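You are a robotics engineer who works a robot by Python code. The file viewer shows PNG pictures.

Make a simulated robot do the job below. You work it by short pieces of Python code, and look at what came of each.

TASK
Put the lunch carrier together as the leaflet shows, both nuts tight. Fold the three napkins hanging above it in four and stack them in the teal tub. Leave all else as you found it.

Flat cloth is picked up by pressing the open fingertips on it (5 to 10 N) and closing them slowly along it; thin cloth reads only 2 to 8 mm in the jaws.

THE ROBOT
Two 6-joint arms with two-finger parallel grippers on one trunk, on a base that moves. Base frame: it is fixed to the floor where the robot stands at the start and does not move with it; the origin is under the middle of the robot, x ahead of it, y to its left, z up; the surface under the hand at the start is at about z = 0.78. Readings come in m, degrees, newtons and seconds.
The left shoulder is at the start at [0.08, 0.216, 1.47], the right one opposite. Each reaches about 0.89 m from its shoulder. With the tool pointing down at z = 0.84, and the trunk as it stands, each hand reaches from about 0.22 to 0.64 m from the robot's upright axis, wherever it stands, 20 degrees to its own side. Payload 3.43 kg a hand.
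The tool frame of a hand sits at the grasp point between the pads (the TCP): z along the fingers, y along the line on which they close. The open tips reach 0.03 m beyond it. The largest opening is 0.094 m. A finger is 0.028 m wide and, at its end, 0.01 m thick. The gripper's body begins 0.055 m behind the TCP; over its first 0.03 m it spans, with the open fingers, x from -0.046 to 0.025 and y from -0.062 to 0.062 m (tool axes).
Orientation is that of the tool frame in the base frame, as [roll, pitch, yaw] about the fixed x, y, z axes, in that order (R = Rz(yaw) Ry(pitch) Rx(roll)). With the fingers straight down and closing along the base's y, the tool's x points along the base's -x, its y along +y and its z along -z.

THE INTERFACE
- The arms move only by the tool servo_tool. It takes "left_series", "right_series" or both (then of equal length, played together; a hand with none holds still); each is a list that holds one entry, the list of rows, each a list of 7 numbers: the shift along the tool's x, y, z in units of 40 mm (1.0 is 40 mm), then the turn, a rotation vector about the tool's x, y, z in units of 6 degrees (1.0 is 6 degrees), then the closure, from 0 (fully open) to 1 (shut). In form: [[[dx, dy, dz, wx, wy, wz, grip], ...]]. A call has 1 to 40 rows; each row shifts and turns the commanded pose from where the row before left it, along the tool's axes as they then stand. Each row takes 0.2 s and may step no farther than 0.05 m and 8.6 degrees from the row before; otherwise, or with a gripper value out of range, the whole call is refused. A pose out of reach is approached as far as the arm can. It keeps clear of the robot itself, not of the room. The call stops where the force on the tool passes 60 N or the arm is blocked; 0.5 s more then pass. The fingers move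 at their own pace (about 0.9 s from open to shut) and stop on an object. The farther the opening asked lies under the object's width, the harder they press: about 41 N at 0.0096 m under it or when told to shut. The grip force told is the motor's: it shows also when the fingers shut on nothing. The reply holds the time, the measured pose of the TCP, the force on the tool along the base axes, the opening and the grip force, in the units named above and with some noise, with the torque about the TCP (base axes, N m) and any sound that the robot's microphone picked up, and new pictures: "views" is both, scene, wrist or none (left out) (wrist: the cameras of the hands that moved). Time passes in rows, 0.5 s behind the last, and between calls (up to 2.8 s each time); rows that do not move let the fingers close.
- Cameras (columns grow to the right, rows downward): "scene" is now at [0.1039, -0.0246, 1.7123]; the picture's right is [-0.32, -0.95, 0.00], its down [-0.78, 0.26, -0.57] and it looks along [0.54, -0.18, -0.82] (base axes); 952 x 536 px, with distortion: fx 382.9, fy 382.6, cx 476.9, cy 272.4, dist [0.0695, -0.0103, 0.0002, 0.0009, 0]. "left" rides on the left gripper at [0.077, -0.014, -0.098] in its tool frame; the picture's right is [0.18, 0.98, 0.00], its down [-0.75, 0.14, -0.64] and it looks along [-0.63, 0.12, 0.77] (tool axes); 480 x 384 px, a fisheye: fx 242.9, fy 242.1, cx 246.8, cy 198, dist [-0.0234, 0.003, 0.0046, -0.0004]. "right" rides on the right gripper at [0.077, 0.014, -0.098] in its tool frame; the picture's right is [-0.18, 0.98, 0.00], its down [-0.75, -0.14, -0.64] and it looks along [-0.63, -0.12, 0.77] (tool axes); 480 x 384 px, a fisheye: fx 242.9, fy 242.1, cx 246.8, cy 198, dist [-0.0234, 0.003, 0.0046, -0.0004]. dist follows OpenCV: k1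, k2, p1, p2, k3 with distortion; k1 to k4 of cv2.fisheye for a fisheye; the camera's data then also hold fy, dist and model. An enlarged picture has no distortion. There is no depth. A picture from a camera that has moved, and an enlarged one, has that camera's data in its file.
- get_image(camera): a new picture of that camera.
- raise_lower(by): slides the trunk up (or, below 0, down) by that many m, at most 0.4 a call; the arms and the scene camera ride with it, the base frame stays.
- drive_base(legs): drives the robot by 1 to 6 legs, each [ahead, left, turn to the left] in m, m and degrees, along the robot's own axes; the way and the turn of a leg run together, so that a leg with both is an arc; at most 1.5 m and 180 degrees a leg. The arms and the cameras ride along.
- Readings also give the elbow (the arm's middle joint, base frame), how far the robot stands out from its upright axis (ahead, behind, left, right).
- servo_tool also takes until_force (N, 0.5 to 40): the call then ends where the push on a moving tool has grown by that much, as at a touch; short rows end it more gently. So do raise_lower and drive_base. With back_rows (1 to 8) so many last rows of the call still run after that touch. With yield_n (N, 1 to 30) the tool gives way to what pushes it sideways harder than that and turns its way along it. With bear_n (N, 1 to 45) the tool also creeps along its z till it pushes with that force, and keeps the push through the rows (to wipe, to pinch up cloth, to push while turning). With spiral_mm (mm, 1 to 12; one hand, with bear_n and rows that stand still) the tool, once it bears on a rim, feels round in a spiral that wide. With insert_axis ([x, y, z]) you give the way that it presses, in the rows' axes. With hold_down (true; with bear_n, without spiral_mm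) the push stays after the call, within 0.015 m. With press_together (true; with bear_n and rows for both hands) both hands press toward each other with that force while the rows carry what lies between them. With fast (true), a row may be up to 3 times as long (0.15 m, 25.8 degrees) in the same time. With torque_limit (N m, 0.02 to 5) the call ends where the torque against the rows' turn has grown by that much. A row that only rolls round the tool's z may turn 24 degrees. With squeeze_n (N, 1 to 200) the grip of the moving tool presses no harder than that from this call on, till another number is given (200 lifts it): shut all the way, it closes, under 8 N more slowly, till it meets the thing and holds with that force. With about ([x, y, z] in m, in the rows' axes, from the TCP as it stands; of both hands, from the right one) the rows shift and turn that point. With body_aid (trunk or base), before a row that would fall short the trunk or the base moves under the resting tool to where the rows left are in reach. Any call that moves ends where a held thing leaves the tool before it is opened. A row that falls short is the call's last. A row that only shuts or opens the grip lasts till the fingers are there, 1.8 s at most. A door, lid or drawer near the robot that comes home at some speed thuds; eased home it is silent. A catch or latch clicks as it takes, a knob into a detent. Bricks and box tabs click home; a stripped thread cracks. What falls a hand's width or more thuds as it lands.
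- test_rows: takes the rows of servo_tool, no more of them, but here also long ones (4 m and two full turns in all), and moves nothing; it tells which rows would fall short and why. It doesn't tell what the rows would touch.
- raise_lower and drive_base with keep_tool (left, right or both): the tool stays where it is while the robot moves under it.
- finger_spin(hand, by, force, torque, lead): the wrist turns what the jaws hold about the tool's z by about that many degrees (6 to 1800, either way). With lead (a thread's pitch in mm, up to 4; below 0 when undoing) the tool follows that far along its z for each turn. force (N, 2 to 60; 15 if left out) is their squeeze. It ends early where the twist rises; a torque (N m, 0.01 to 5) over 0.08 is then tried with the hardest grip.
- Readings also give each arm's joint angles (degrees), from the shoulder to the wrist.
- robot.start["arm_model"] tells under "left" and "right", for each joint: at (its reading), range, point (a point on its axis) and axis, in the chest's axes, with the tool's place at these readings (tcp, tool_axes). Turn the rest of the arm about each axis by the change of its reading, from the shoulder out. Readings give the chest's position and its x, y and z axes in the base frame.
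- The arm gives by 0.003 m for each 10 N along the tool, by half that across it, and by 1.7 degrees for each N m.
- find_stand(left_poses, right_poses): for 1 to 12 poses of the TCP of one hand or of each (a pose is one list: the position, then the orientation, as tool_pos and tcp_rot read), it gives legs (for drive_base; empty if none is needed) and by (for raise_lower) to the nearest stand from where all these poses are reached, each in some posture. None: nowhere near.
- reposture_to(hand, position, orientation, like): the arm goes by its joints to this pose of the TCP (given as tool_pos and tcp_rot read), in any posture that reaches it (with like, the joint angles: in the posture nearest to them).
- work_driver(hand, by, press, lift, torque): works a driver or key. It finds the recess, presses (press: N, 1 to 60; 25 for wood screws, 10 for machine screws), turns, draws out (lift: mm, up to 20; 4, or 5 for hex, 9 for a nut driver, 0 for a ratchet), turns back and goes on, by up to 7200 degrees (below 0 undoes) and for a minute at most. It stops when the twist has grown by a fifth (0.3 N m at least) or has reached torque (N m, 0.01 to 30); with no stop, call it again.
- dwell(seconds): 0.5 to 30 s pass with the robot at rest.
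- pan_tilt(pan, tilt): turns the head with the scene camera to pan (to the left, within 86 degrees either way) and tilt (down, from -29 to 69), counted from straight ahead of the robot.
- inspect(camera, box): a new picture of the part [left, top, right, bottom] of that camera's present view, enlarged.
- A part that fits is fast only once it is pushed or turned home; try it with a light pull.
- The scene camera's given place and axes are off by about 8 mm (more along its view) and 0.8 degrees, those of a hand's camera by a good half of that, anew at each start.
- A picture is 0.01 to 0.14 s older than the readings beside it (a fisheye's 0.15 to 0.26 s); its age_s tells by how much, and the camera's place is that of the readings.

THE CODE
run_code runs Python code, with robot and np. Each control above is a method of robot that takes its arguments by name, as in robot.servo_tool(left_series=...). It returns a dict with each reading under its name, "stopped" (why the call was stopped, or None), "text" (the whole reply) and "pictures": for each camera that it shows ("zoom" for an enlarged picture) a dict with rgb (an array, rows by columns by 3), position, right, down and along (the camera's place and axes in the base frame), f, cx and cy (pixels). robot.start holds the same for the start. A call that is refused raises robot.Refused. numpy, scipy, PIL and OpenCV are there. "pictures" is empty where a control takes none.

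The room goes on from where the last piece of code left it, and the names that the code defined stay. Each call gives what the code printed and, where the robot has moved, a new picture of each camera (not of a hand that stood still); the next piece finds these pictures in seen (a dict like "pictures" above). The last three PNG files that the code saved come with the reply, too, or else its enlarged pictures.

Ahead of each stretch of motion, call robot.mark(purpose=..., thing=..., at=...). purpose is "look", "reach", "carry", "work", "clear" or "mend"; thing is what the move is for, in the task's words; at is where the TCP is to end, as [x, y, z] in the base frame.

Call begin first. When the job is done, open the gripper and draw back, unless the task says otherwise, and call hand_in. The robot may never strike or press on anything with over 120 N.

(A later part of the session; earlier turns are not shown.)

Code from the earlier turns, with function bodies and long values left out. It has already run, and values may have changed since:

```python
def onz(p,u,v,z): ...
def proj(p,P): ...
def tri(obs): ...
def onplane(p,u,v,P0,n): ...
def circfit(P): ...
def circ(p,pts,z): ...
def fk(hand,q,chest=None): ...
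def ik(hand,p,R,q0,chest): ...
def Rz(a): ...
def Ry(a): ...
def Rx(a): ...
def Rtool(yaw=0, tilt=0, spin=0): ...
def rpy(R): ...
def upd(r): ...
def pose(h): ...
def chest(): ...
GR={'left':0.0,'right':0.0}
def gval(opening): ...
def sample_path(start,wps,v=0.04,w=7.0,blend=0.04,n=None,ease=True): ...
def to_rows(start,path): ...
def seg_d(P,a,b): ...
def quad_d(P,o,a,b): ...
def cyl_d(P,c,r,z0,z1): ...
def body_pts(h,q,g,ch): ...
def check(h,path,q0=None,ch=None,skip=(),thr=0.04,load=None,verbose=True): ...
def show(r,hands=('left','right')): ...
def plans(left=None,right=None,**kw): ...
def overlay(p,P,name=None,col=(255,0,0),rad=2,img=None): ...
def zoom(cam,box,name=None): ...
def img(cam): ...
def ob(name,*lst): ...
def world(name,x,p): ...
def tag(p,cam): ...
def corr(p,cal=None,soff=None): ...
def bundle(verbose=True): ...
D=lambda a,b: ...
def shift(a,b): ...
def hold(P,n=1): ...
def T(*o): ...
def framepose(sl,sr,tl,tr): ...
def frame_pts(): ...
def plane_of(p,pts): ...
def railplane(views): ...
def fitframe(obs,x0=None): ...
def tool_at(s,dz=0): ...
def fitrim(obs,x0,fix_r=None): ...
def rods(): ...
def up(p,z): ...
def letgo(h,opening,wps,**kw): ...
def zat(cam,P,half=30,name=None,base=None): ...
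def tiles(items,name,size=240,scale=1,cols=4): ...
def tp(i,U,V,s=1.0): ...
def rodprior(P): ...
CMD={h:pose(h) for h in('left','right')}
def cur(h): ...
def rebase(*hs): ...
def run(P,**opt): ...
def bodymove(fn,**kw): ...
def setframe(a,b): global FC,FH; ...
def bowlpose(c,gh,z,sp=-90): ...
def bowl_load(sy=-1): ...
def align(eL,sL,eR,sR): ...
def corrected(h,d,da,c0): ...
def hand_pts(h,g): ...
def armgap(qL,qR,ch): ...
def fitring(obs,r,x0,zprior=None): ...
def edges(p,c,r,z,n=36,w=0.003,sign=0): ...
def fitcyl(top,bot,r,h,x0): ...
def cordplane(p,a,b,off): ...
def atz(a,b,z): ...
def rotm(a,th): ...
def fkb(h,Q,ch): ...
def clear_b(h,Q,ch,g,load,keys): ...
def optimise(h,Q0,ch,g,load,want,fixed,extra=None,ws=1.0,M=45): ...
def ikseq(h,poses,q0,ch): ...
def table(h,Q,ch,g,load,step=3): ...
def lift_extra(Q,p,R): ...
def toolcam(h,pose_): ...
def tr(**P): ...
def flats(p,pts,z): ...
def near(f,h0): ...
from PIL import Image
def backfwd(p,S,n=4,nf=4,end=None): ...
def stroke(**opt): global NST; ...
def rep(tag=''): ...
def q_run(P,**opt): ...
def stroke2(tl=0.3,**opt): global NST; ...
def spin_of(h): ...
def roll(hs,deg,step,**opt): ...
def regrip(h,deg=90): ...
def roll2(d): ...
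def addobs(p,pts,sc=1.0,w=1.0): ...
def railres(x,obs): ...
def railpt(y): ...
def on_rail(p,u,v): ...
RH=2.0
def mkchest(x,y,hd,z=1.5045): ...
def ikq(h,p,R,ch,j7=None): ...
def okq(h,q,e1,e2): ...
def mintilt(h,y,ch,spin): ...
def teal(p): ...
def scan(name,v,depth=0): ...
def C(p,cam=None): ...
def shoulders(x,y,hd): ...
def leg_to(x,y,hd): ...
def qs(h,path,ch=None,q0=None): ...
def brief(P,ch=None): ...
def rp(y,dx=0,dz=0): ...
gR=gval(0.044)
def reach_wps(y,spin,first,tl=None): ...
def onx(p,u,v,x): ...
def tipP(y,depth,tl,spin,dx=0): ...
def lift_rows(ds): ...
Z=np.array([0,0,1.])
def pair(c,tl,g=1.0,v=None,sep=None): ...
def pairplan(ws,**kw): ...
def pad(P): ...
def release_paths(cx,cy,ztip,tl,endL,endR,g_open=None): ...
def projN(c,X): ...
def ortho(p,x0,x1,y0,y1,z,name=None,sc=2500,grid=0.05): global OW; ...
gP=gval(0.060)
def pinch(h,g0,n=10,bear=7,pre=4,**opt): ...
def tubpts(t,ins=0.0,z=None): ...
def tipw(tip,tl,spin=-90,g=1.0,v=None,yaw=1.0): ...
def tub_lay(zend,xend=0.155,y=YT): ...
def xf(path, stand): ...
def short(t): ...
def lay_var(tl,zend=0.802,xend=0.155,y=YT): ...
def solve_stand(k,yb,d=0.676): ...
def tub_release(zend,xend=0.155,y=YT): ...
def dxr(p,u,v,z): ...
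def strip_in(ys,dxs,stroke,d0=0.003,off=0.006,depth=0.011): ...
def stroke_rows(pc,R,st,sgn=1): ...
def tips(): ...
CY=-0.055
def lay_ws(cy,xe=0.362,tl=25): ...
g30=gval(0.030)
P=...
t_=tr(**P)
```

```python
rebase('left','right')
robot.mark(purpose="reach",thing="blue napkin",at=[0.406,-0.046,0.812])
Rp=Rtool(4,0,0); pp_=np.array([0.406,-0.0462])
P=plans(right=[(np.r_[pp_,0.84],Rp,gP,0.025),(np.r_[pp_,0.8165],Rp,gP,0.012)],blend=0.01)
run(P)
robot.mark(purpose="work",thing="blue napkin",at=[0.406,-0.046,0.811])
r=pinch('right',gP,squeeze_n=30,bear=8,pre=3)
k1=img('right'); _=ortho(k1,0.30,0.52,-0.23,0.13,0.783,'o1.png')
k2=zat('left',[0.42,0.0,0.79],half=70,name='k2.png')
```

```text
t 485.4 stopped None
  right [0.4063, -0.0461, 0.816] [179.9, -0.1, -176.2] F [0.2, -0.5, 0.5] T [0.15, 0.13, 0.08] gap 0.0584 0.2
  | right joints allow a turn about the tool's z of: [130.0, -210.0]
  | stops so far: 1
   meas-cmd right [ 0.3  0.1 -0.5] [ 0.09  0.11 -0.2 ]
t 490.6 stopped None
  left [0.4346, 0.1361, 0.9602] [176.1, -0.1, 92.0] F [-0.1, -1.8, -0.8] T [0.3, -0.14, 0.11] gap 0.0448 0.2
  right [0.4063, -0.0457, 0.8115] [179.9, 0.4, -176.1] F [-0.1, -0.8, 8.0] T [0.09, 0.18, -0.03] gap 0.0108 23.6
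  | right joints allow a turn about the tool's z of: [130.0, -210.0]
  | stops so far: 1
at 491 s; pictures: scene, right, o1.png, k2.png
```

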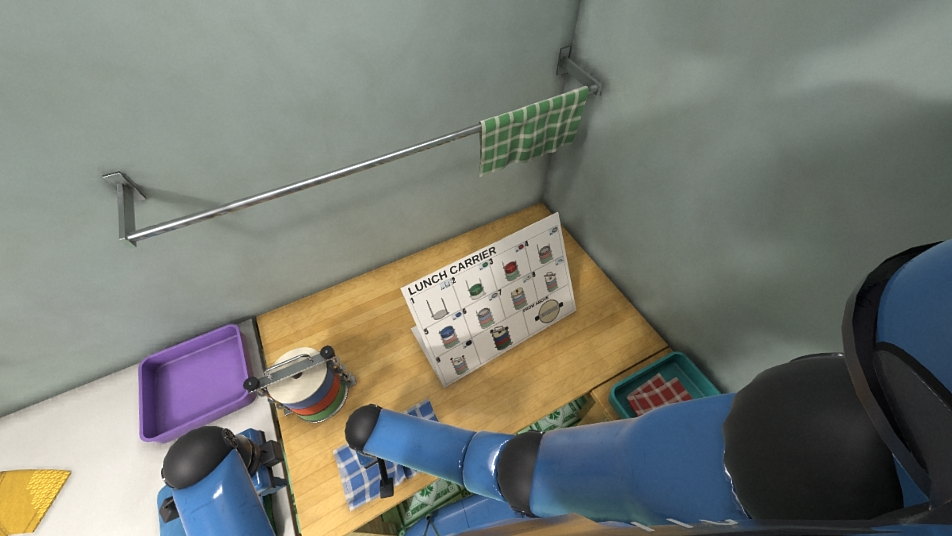

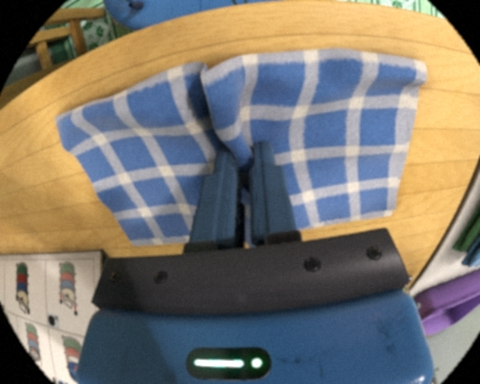

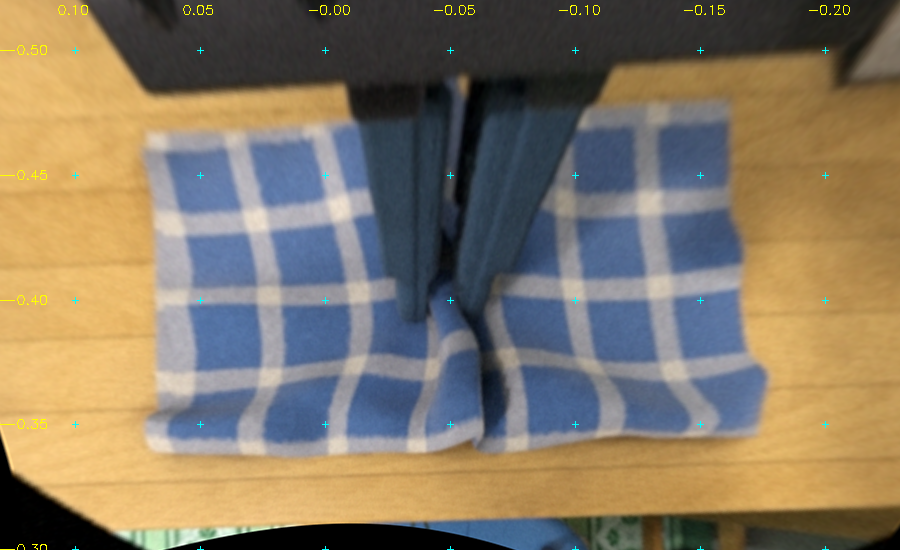

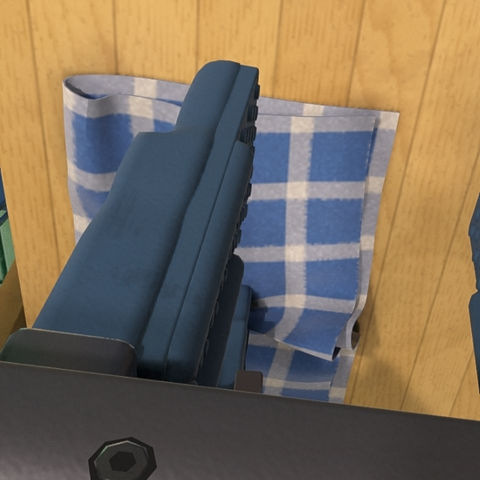

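```python
robot.mark(purpose="work",thing="blue napkin",at=[0.406,-0.046,0.99])
p0,Rr=CMD['right']; p0=p0.copy()
P=hold(plans(right=[(p0+Z*0.055,Rr,1.0,0.012)]),1)
run(P)
k1=img('right'); Image.fromarray(k1['rgb']).resize((960,768),Image.BICUBIC).save('k1.png')
k2=zat('left',[0.43,-0.01,0.80],half=70,name='k2.png')
```

```text
t 492.1 stopped None
  right [0.4057, -0.0468, 0.8634] [179.9, 0.4, -176.1] F [-0.5, -1.0, 0.2] T [0.29, -0.02, -0.09] gap 0.0106 23.4
  | right joints allow a turn about the tool's z of: [130.0, -210.0]
  | stops so far: 1
   meas-cmd right [-0.6 -1.1 -3.1] [-0.  0. -0.]
at 492 s; pictures: scene, right, k1.png, k2.png
```

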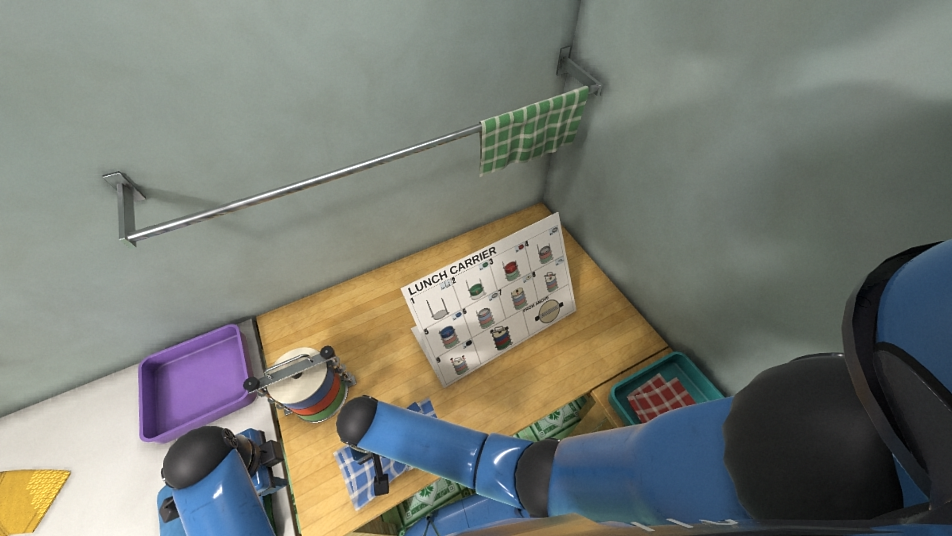

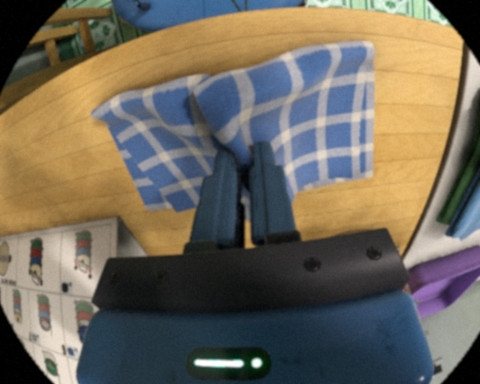

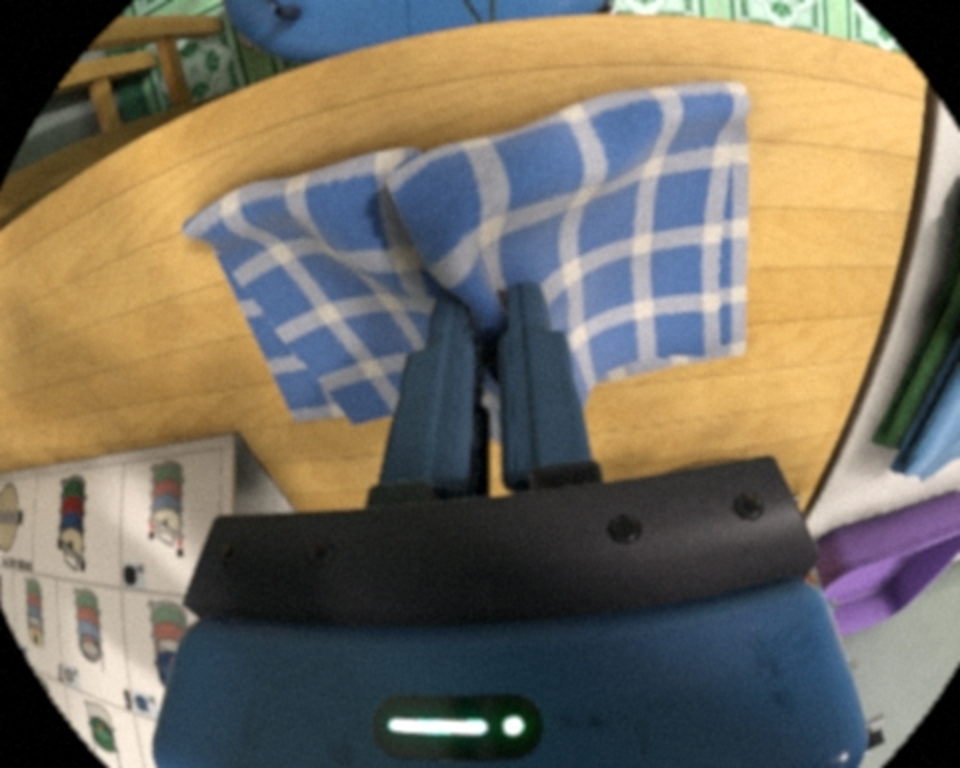

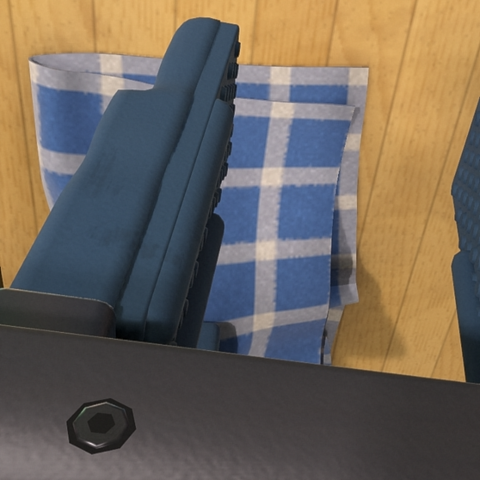

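```python
_=ortho(k1,0.30,0.52,-0.23,0.13,0.783,'o0.png')
robot.mark(purpose="mend",thing="blue napkin",at=[0.406,-0.046,0.812])
rebase('right'); p0,Rr=CMD['right']; p0=p0.copy()
P=plans(right=[(np.array([0.4063,-0.0457,0.8135]),Rr,1.0,0.012)])
run(P)
rows=[[0,0,0,0,0,0,1.0]]*2+[[0,0,0,0,0,0,float(g)] for g in np.linspace(gval(0.016),gval(0.066),8)]+[[0,0,0,0,0,0,gval(0.066)]]
k1=img('right'); _=ortho(k1,0.30,0.52,-0.23,0.13,0.783,'o1.png')
k2=zat('left',[0.43,-0.01,0.80],half=70,name='k2.png')
```

```text
t 493.6 stopped None
  right [0.4068, -0.0456, 0.8135] [179.9, 0.4, -176.1] F [-0.6, -0.5, 1.4] T [0.18, -0.04, -0.06] gap 0.0106 22.2
  | right joints allow a turn about the tool's z of: [130.0, -210.0]
  | stops so far: 1
   meas-cmd right [0.5 0.1 0. ] [-0.  0. -0.]
at 494 s; pictures: scene, right, o0.png, o1.png, k2.png
```

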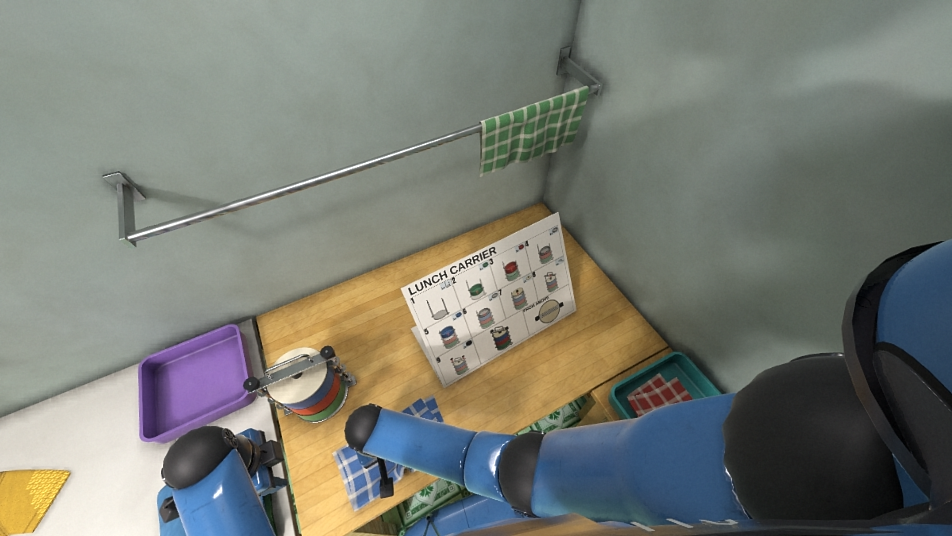

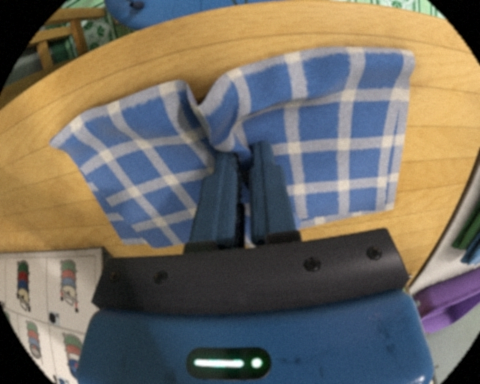

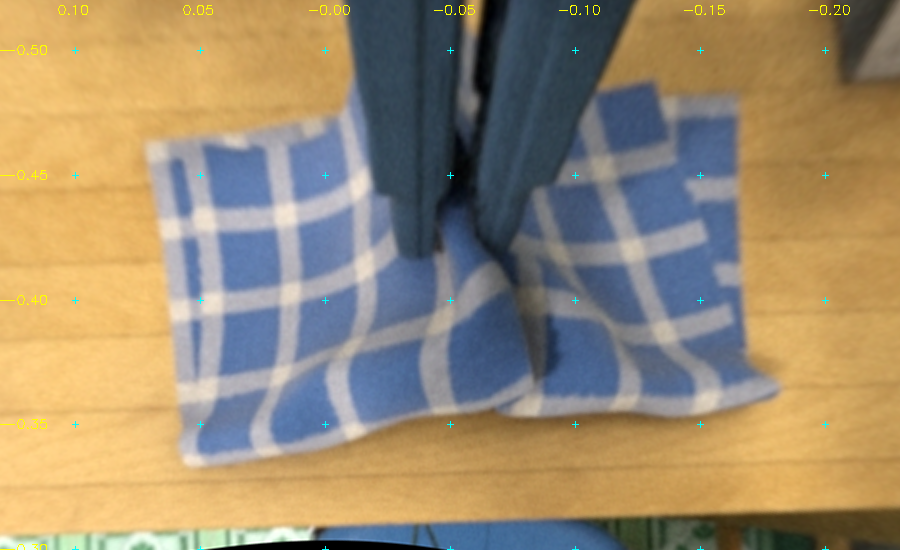

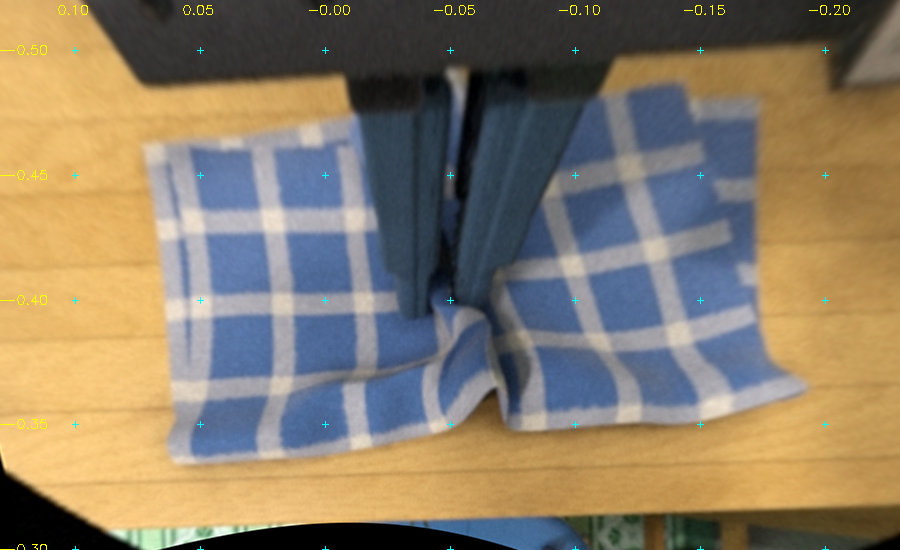

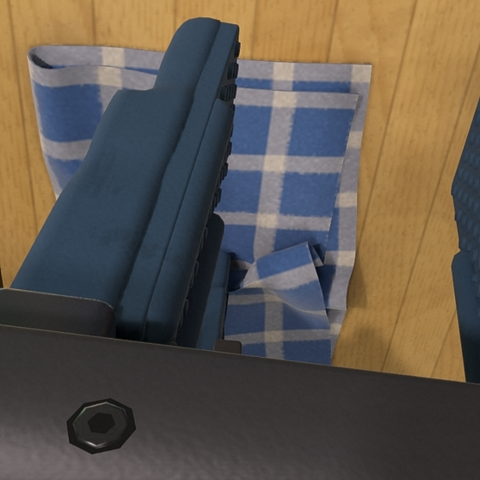

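```python
gS=gval(0.061)
rows=[[0,0,0,0,0,0,1.0]]*3+[[0,0,0,0,0,0,float(g)] for g in np.linspace(gval(0.016),gS,8)]+[[0,0,0,0,0,0,gS]]*2
r=robot.servo_tool(right_series=[rows],bear_n=4); upd(r); show(r); GR['right']=gS; rebase('right')
k1=img('right'); _=ortho(k1,0.30,0.52,-0.23,0.13,0.783,'o1.png')
k2=zat('left',[0.43,-0.01,0.80],half=70,name='k2.png')
```

```text
t 497.2 stopped None
  left [0.4349, 0.1363, 0.96] [176.1, -0.1, 92.0] F [-1.2, -0.8, 0.6] T [0.12, -0.2, -0.01] gap 0.0448 0.0
  right [0.4063, -0.0448, 0.8118] [-179.8, 0.3, -176.5] F [-0.8, -0.6, 4.3] T [0.08, 0.04, 0.01] gap 0.061 0.2
  | right joints allow a turn about the tool's z of: [130.0, -210.0]
  | stops so far: 1
at 497 s; pictures: scene, right, o1.png, k2.png
```

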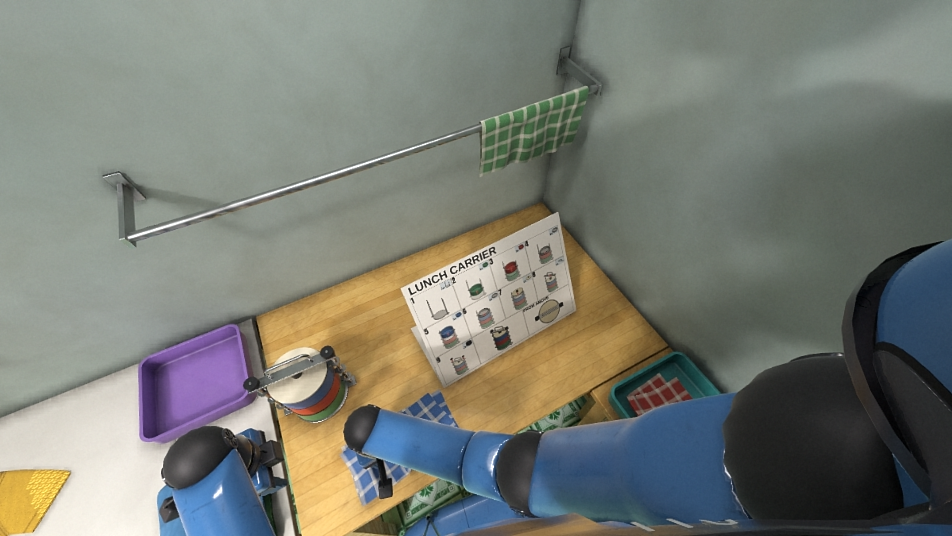

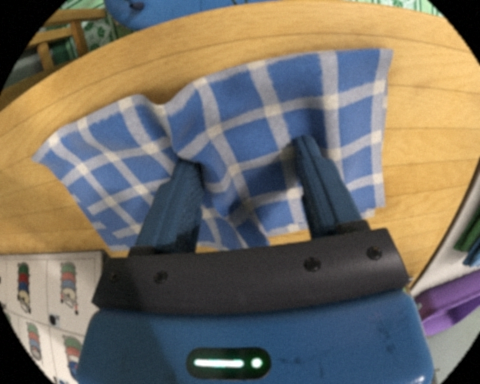

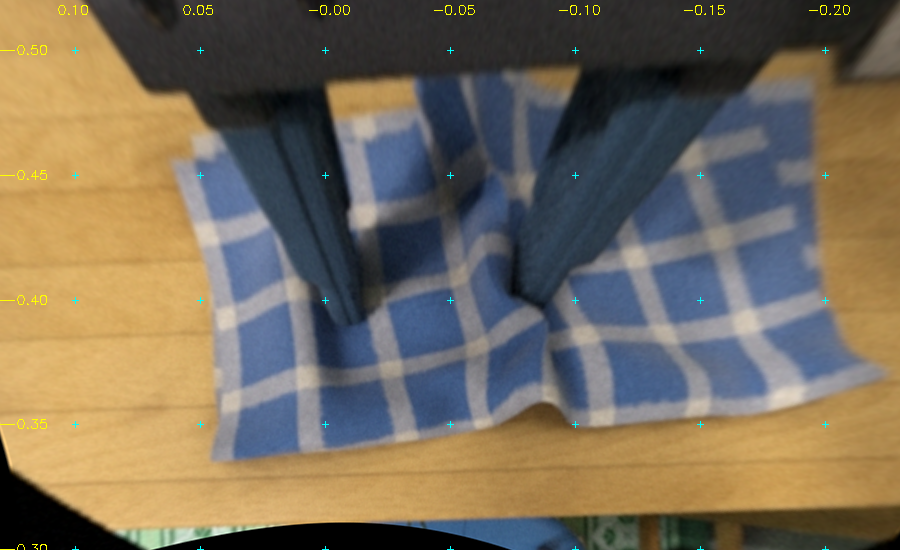

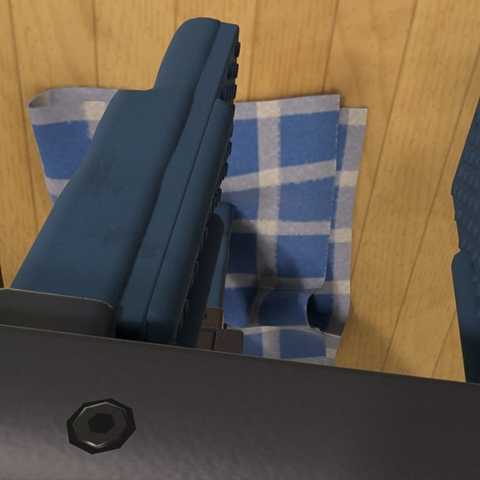

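```python
p0,Rr=CMD['right']; p0=p0.copy()
P=hold(plans(right=[(p0+Z*0.03,Rr,gS,0.015),(np.array([0.412,-0.075,0.89]),Rr,gS,0.025)],blend=0.015),2)
run(P)
k1=img('right'); _=ortho(k1,0.30,0.52,-0.25,0.11,0.784,'o1.png'); Image.fromarray(k1['rgb']).resize((960,768),Image.BICUBIC).save('k1.png')
k2=zat('left',[0.43,-0.03,0.79],half=70,name='k2.png')
```

```text
t 498.9 stopped None
  right [0.4116, -0.0761, 0.8885] [-179.9, 0.3, -176.5] F [-0.9, -0.5, -0.6] T [0.1, -0.07, -0.15] gap 0.061 0.0
  | right joints allow a turn about the tool's z of: [130.0, -210.0]
  | stops so far: 1
   meas-cmd right [-0.4 -1.1 -1.5] [0.1  0.01 0.  ]
at 499 s; pictures: scene, right, o1.png, k1.png, k2.png
```

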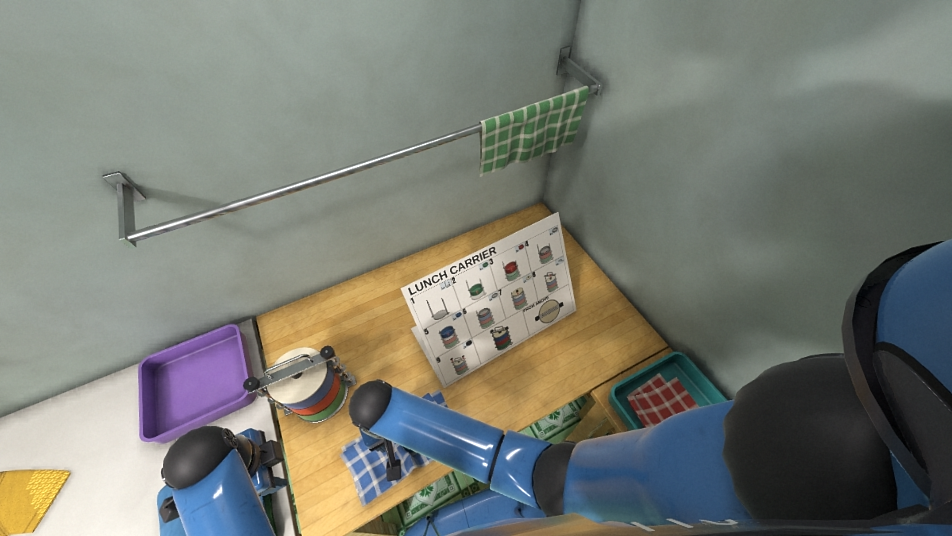

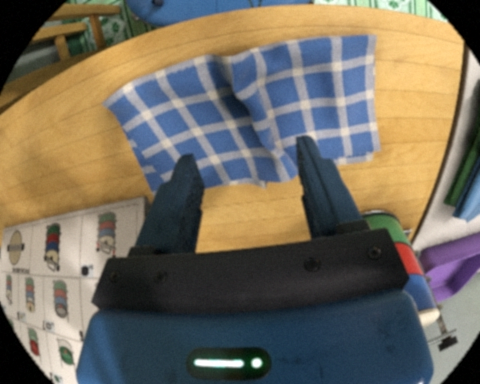

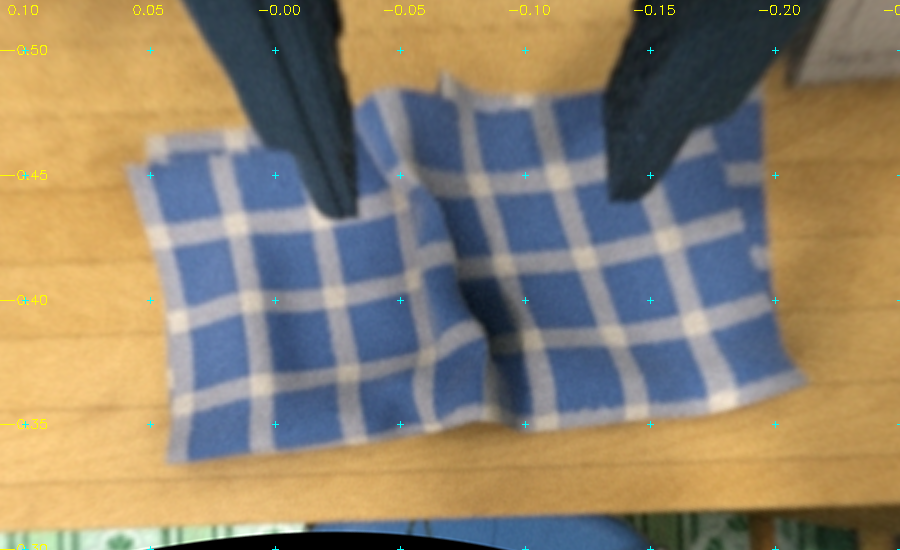

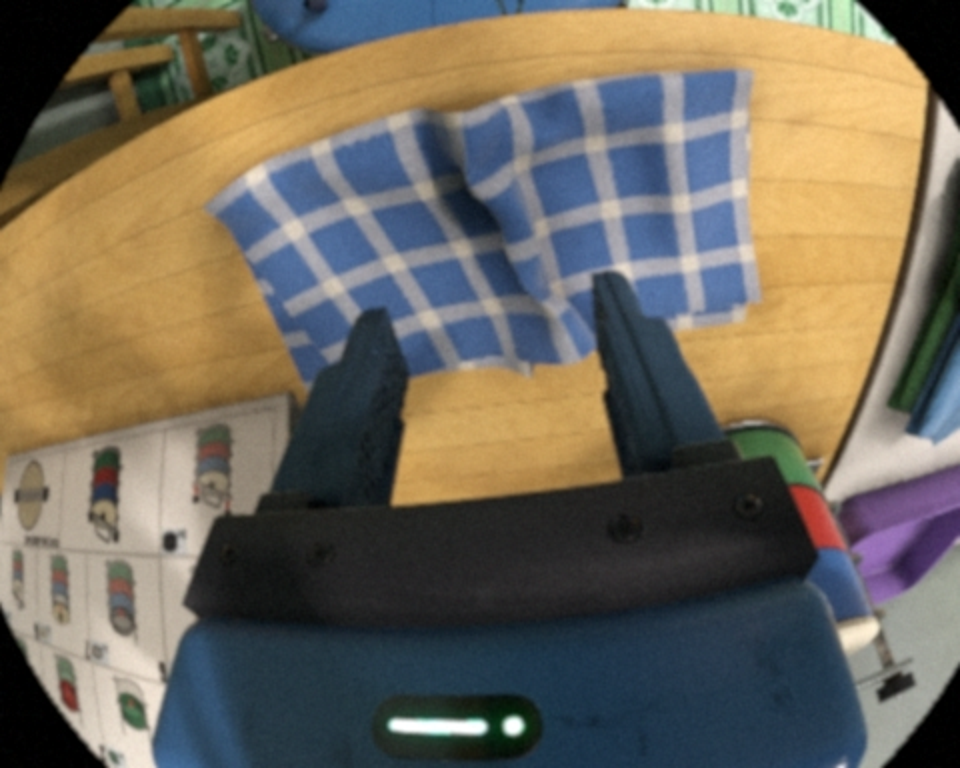

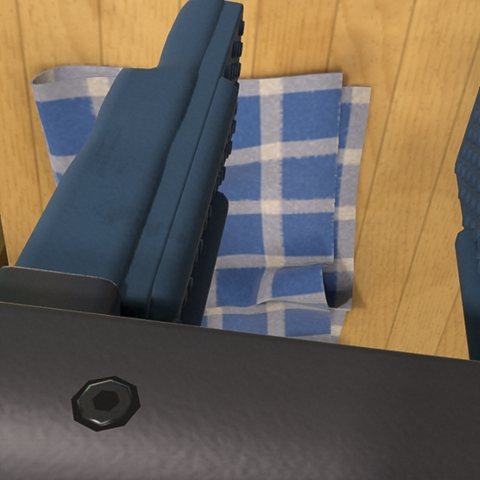

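```python
rebase('left','right')
Rl=Rtool(6,0,-90); Rr=Rtool(6,0,0)
aL=np.array([0.430,0.024]); aR=np.array([0.452,-0.152])
P=plans(left=[(np.r_[aL+[0,0.01],0.86],Rl,1.0,0.03),(np.r_[aL,0.8165],Rl,1.0,0.012)],right=[(np.r_[aR,0.85],Rr,1.0,0.03),(np.r_[aR,0.8165],Rr,1.0,0.012)],blend=0.02)
P={h:[(p,R,1.0) for p,R,g in P[h]] for h in P}
P=hold(P,1)
brief(P); t_=tr(**P); print(t_)
for h in P: check(h,P[h],thr=0.03,skip=('napkins','table'))
if 'every row' in str(t_):
    robot.mark(purpose="mend",thing="blue napkin",at=[0.426,0.062,0.812])
    run(P)
    d=Rz(7)@np.array([0,0.040,0]); pl=CMD['left'][0].copy(); pr=CMD['right'][0].copy()
    Lp=[(pl,Rl,1.0)]*4+[(pl+d*t,Rl,1.0) for t in np.linspace(0,1,9)[1:]]+[(pl+d,Rl,1.0)]
    run({'left':Lp,'right':[(pr,Rr,1.0)]*len(Lp)},bear_n=4)
    m3=zat('scene',[0.42,-0.05,0.78],half=90,name='m3.png')
    k1=img('right'); _=ortho(k1,0.30,0.52,-0.25,0.11,0.784,'o1.png')
```

```text
left 11 j1 -7.0 15.0 elbow 85.0 114.0 j6min -94.7 @ 0 j7 -96.0 -71.0 err 0.0 0.0 jump 5.3
right 11 j1 -48.0 -36.0 elbow 64.0 79.0 j6min -85.8 @ 0 j7 24.0 37.0 err 0.0 0.0 jump 3.2
every row is in reach
left n 11 ikerr 0.0mm 0.0deg @4 jump 5 qend [-7, -10, 0, 85, 0, -75, -71] {}
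right n 11 ikerr 0.0mm 0.0deg @4 jump 3 qend [-36, 9, 0, 64, 0, -73, 24] {}
t 501.4 stopped None
  left [0.4303, 0.0239, 0.8165] [179.7, -0.1, 95.9] F [-1.4, -2.6, -0.2] T [0.47, -0.16, 0.13] gap 0.0 29.4
  right [0.4525, -0.1512, 0.8162] [179.7, -0.3, -174.1] F [-0.2, 0.4, -0.1] T [-0.06, 0.02, -0.08] gap 0.0 5.2
  | left joints allow a turn about the tool's z of: [100.0, -240.0]
  | right joints allow a turn about the tool's z of: [140.0, -190.0]
  | stops so far: 1
   meas-cmd left [ 0.3 -0.1  0. ] [ 0.13 -0.29 -0.1 ]
   meas-cmd right [ 0.5  0.8 -0.3] [ 0.27  0.33 -0.1 ]
t 504.1 stopped None
  left [0.4255, 0.0624, 0.8118] [179.6, 0.0, 96.0] F [-1.1, -3.2, 3.2] T [0.2, -0.01, 0.09] gap 0.0 28.9
  right [0.453, -0.1514, 0.8117] [179.7, -0.1, -174.1] F [-1.3, 1.4, 3.8] T [0.02, -0.03, -0.07] gap 0.0 5.3
  | left joints allow a turn about the tool's z of: [90.0, -250.0]
  | right joints allow a turn about the tool's z of: [140.0, -190.0]
  | stops so far: 1
   meas-cmd left [ 0.4 -1.3 -4.7] [ 0.04 -0.4  -0.  ]
   meas-cmd right [ 1.   0.6 -4.8] [ 0.29  0.13 -0.1 ]
at 504 s; pictures: scene, right, left, m3.png, o1.png
```

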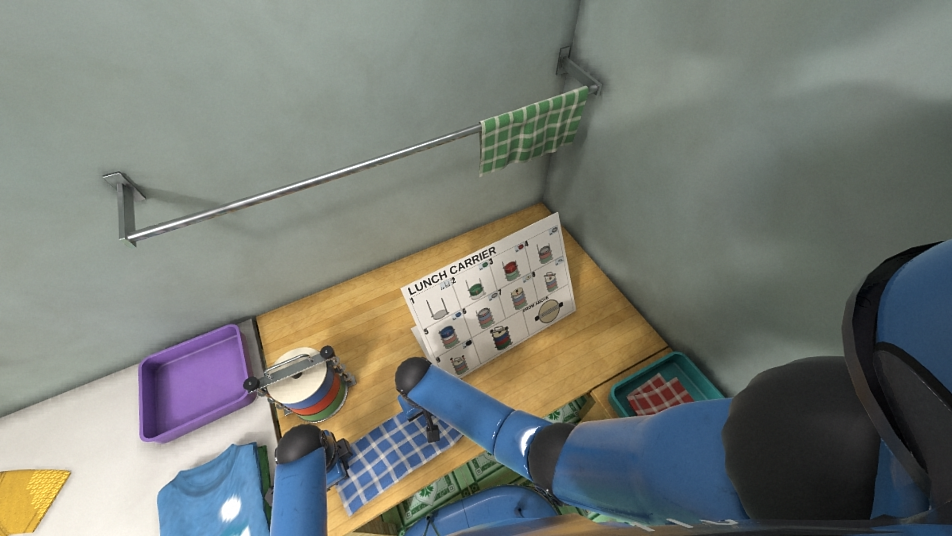

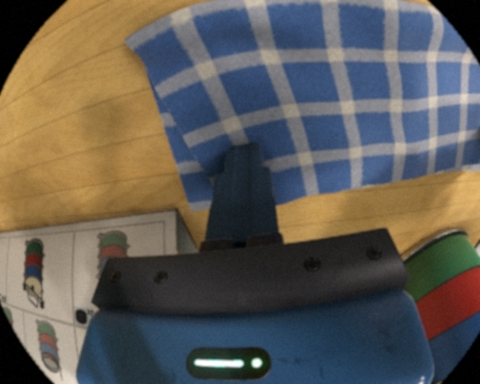

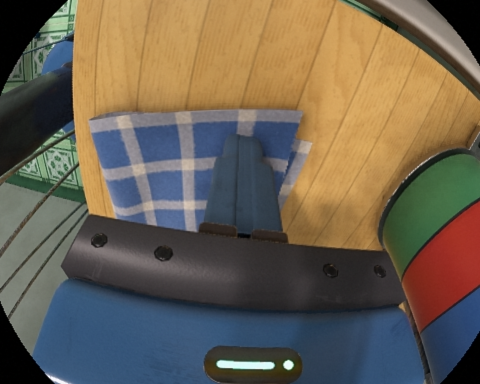

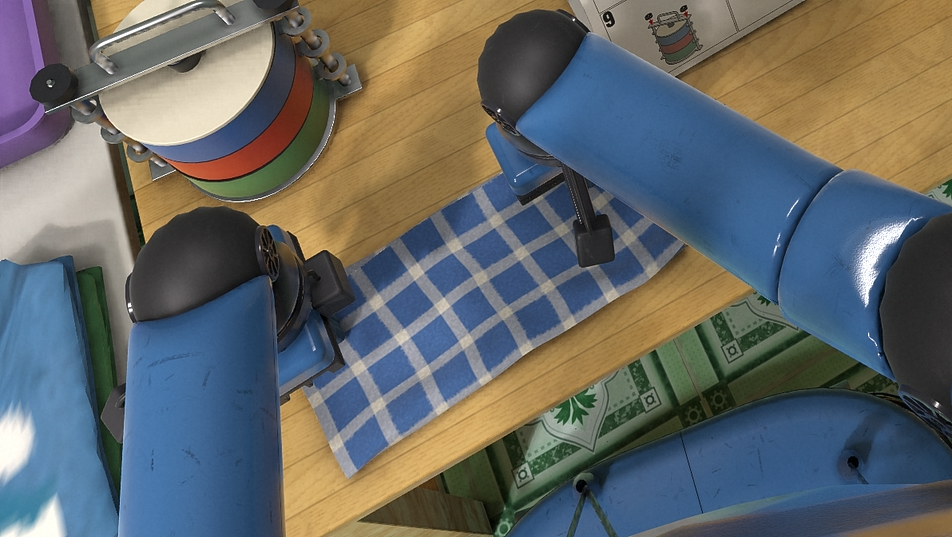

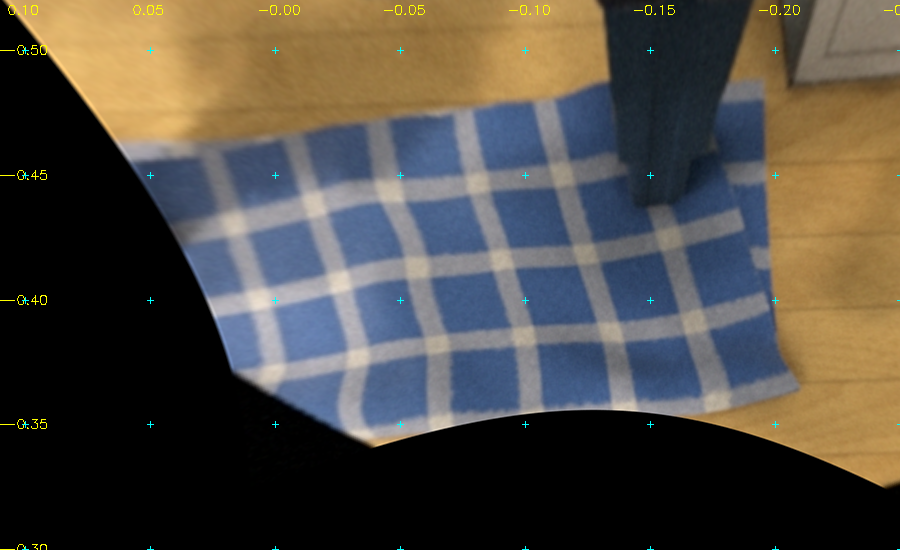

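```python
rebase('left','right')
pl,Rl=CMD['left']; pr,Rr=CMD['right']; gW=gval(0.070)
P=pad({'left':list(sample_path(cur('left'),[(pl+Z*0.03,Rl,1.0,0.015),(np.array([0.435,0.135,0.96]),Rtool(RH,4,-90),gR,0.035)],blend=0.02)),
       'right':list(sample_path(cur('right'),[(pr+Z*0.03,Rr,1.0,0.015),(np.array([0.412,-0.055,0.875]),Rtool(8,0,0),gW,0.025)],blend=0.02))})
P=hold(P,2); t_=tr(**P); print(t_)
if 'every row' in str(t_):
    robot.mark(purpose="reach",thing="blue napkin",at=[0.412,-0.055,0.812])
    run(P)
    k1=img('right'); _=ortho(k1,0.30,0.52,-0.25,0.11,0.784,'o1.png')
    k2=zat('left',[0.41,0.05,0.783],half=65,name='k2.png')
```

```text
every row is in reach
t 506.2 stopped None
  left [0.435, 0.136, 0.9585] [176.2, 0.0, 92.0] F [-0.3, -0.6, 0.1] T [0.08, -0.12, 0.11] gap 0.0438 0.0
  right [0.4105, -0.0548, 0.8737] [-180.0, 0.0, -172.0] F [0.1, -0.7, 0.1] T [0.16, 0.11, -0.1] gap 0.0697 0.0
  | left joints allow a turn about the tool's z of: [70.0, -270.0]
  | right joints allow a turn about the tool's z of: [130.0, -200.0]
  | stops so far: 1
   meas-cmd left [ 0.   1.  -1.5] [-0.01  0.2  -0.  ]
   meas-cmd right [-1.5  0.2 -1.3] [-0. -0. -0.]
at 506 s; pictures: scene, right, left, o1.png, k2.png
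```

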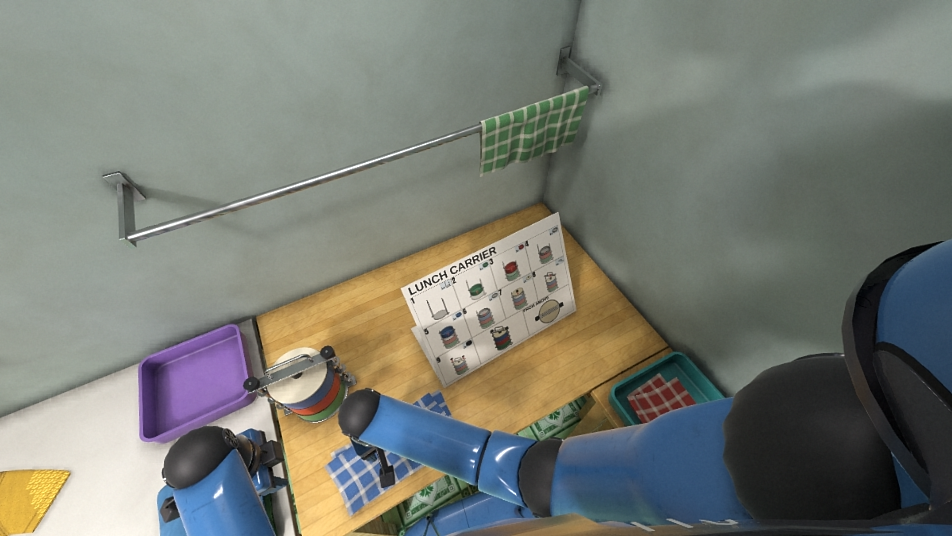

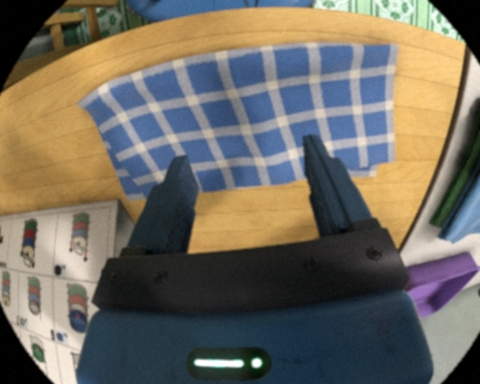

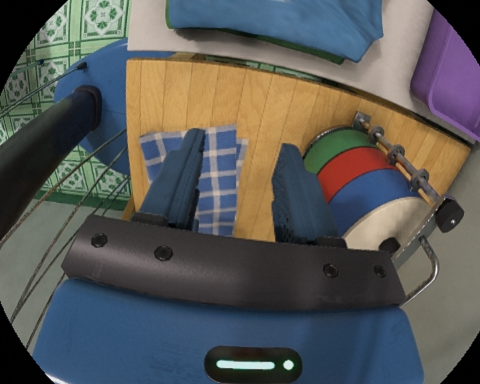

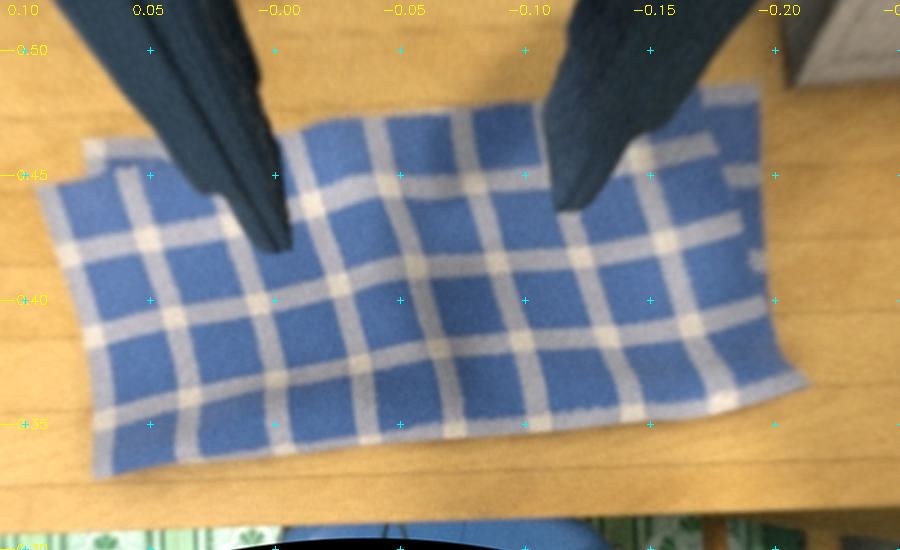

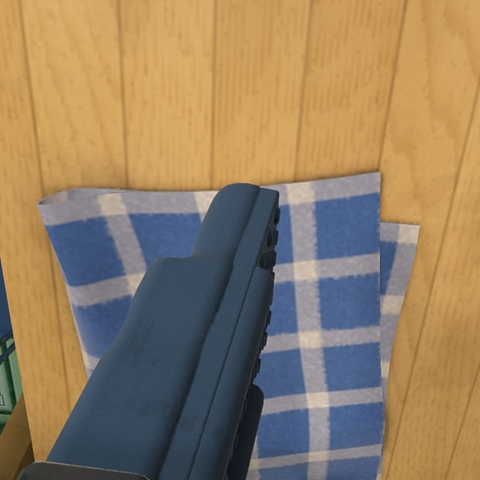

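```python
rebase('left','right')
Rl=Rtool(5,0,-90); aL=np.array([0.466,0.067]); aR=np.array([0.410,-0.052]); Rr=Rtool(10,0,0)
P=plans(left=[(np.r_[aL+[-0.003,0.005],0.86],Rl,1.0,0.03),(np.r_[aL-[0,0.001],0.815],Rl,1.0,0.012)],right=[(np.r_[aR,0.845],Rr,gW,0.02),(np.r_[aR,0.817],Rr,gW,0.012)],blend=0.02)
P['left']=[(p,R,1.0) for p,R,g in P['left']]
P=hold(P,1); brief(P); t_=tr(**P); print(t_)
for h in P: check(h,P[h],thr=0.03,skip=('napkins','table'))
```

```text
left 10 j1 3.0 16.0 elbow 80.0 113.0 j6min -94.4 @ 0 j7 -97.0 -81.0 err 0.0 0.0 jump 6.2
right 10 j1 -51.0 -51.0 elbow 57.0 72.0 j6min -82.1 @ 0 j7 35.0 36.0 err 0.0 0.0 jump 2.6
every row is in reach
left n 10 ikerr 0.0mm 0.0deg @3 jump 6 qend [3, -5, 0, 80, 0, -75, -81] {'stack': (0.021, 'hand', 9)}
right n 10 ikerr 0.0mm 0.0deg @2 jump 3 qend [-51, 14, 0, 57, 0, -71, 35] {}
at 506 s; pictures: scene
```

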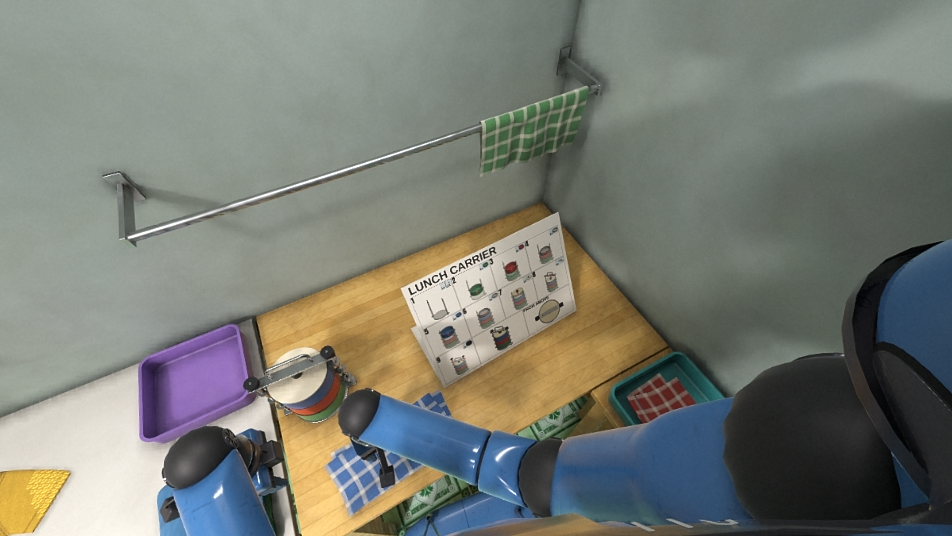

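```python
Rl=Rtool(-85,15,0); print(np.round(Rl,2))
def cornerP(c,z): return np.array([c[0],c[1],z])-Rl[:,2]*0.03-Rl[:,0]*0.014
aL=np.array([0.466,0.068])
P=plans(left=[(cornerP(aL+[-0.003,0.008],0.83),Rl,1.0,0.03),(cornerP(aL-[0,0.001],0.7855),Rl,1.0,0.012)],right=[(np.r_[aR,0.845],Rr,gW,0.02),(np.r_[aR,0.817],Rr,gW,0.012)],blend=0.02)
P['left']=[(p,R,1.0) for p,R,g in P['left']]
P=hold(P,1); brief(P); t_=tr(**P); print(t_, P['left'][-1][0])
for h in P: check(h,P[h],thr=0.03,skip=('napkins','table'))
if 'every row' in str(t_):
    robot.mark(purpose="mend",thing="blue napkin",at=[0.41,-0.065,0.812])
    run(P)
    r=robot.servo_tool(left_series=[[[0,0,0,0,0,0,1.0]]*5],bear_n=7,hold_down=True); upd(r); show(r)
    k2=zoom('left',[170,70,330,200],'k2.png')
    k1=img('right'); _=ortho(k1,0.30,0.52,-0.25,0.11,0.783,'o1.png')
```

```text
[[-0.08  1.    0.02]
 [ 0.96  0.09 -0.26]
 [-0.26  0.   -0.97]]
left 10 j1 12.0 17.0 elbow 79.0 113.0 j6min -94.7 @ 0 j7 -98.0 -94.0 err 0.0 0.0 jump 6.5
right 10 j1 -51.0 -51.0 elbow 57.0 72.0 j6min -82.1 @ 0 j7 35.0 36.0 err 0.0 0.0 jump 2.6
every row is in reach [0.4665 0.0613 0.8181]
left n 10 ikerr 0.0mm 0.0deg @3 jump 6 qend [12, -6, 0, 79, 16, -74, -95] {'stack': (0.02, 'hand', 9)}
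right n 10 ikerr 0.0mm 0.0deg @2 jump 3 qend [-51, 14, 0, 57, 0, -71, 35] {}
t 508.4 stopped None
  left [0.4671, 0.0615, 0.8181] [180.0, 15.2, 95.1] F [0.0, -0.3, 0.1] T [0.08, -0.05, 0.16] gap 0.0 31.7
  right [0.411, -0.0519, 0.8172] [-179.9, -0.1, -170.0] F [-0.7, -0.2, 0.0] T [0.0, -0.09, 0.0] gap 0.0697 0.1
  | left joints allow a turn about the tool's z of: [70.0, -260.0]
  | right joints allow a turn about the tool's z of: [130.0, -200.0]
  | stops so far: 1
   meas-cmd left [ 0.6  0.2 -0. ] [-0.2  -0.02  0.1 ]
   meas-cmd right [1.  0.1 0.2] [-0.12  0.08  0.  ]
t 509.6 stopped None
  left [0.4678, 0.0599, 0.8138] [179.9, 15.1, 95.1] F [-1.7, 0.5, 6.2] T [0.27, -0.1, 0.16] gap 0.0 32.0
  right [0.4104, -0.0521, 0.8173] [-179.9, 0.0, -170.0] F [-0.8, 0.0, -0.1] T [-0.06, -0.15, -0.01] gap 0.0697 0.0
  | left joints allow a turn about the tool's z of: [70.0, -260.0]
  | stops so far: 1
at 510 s; pictures: scene, right, left, k2.png, o1.png
```

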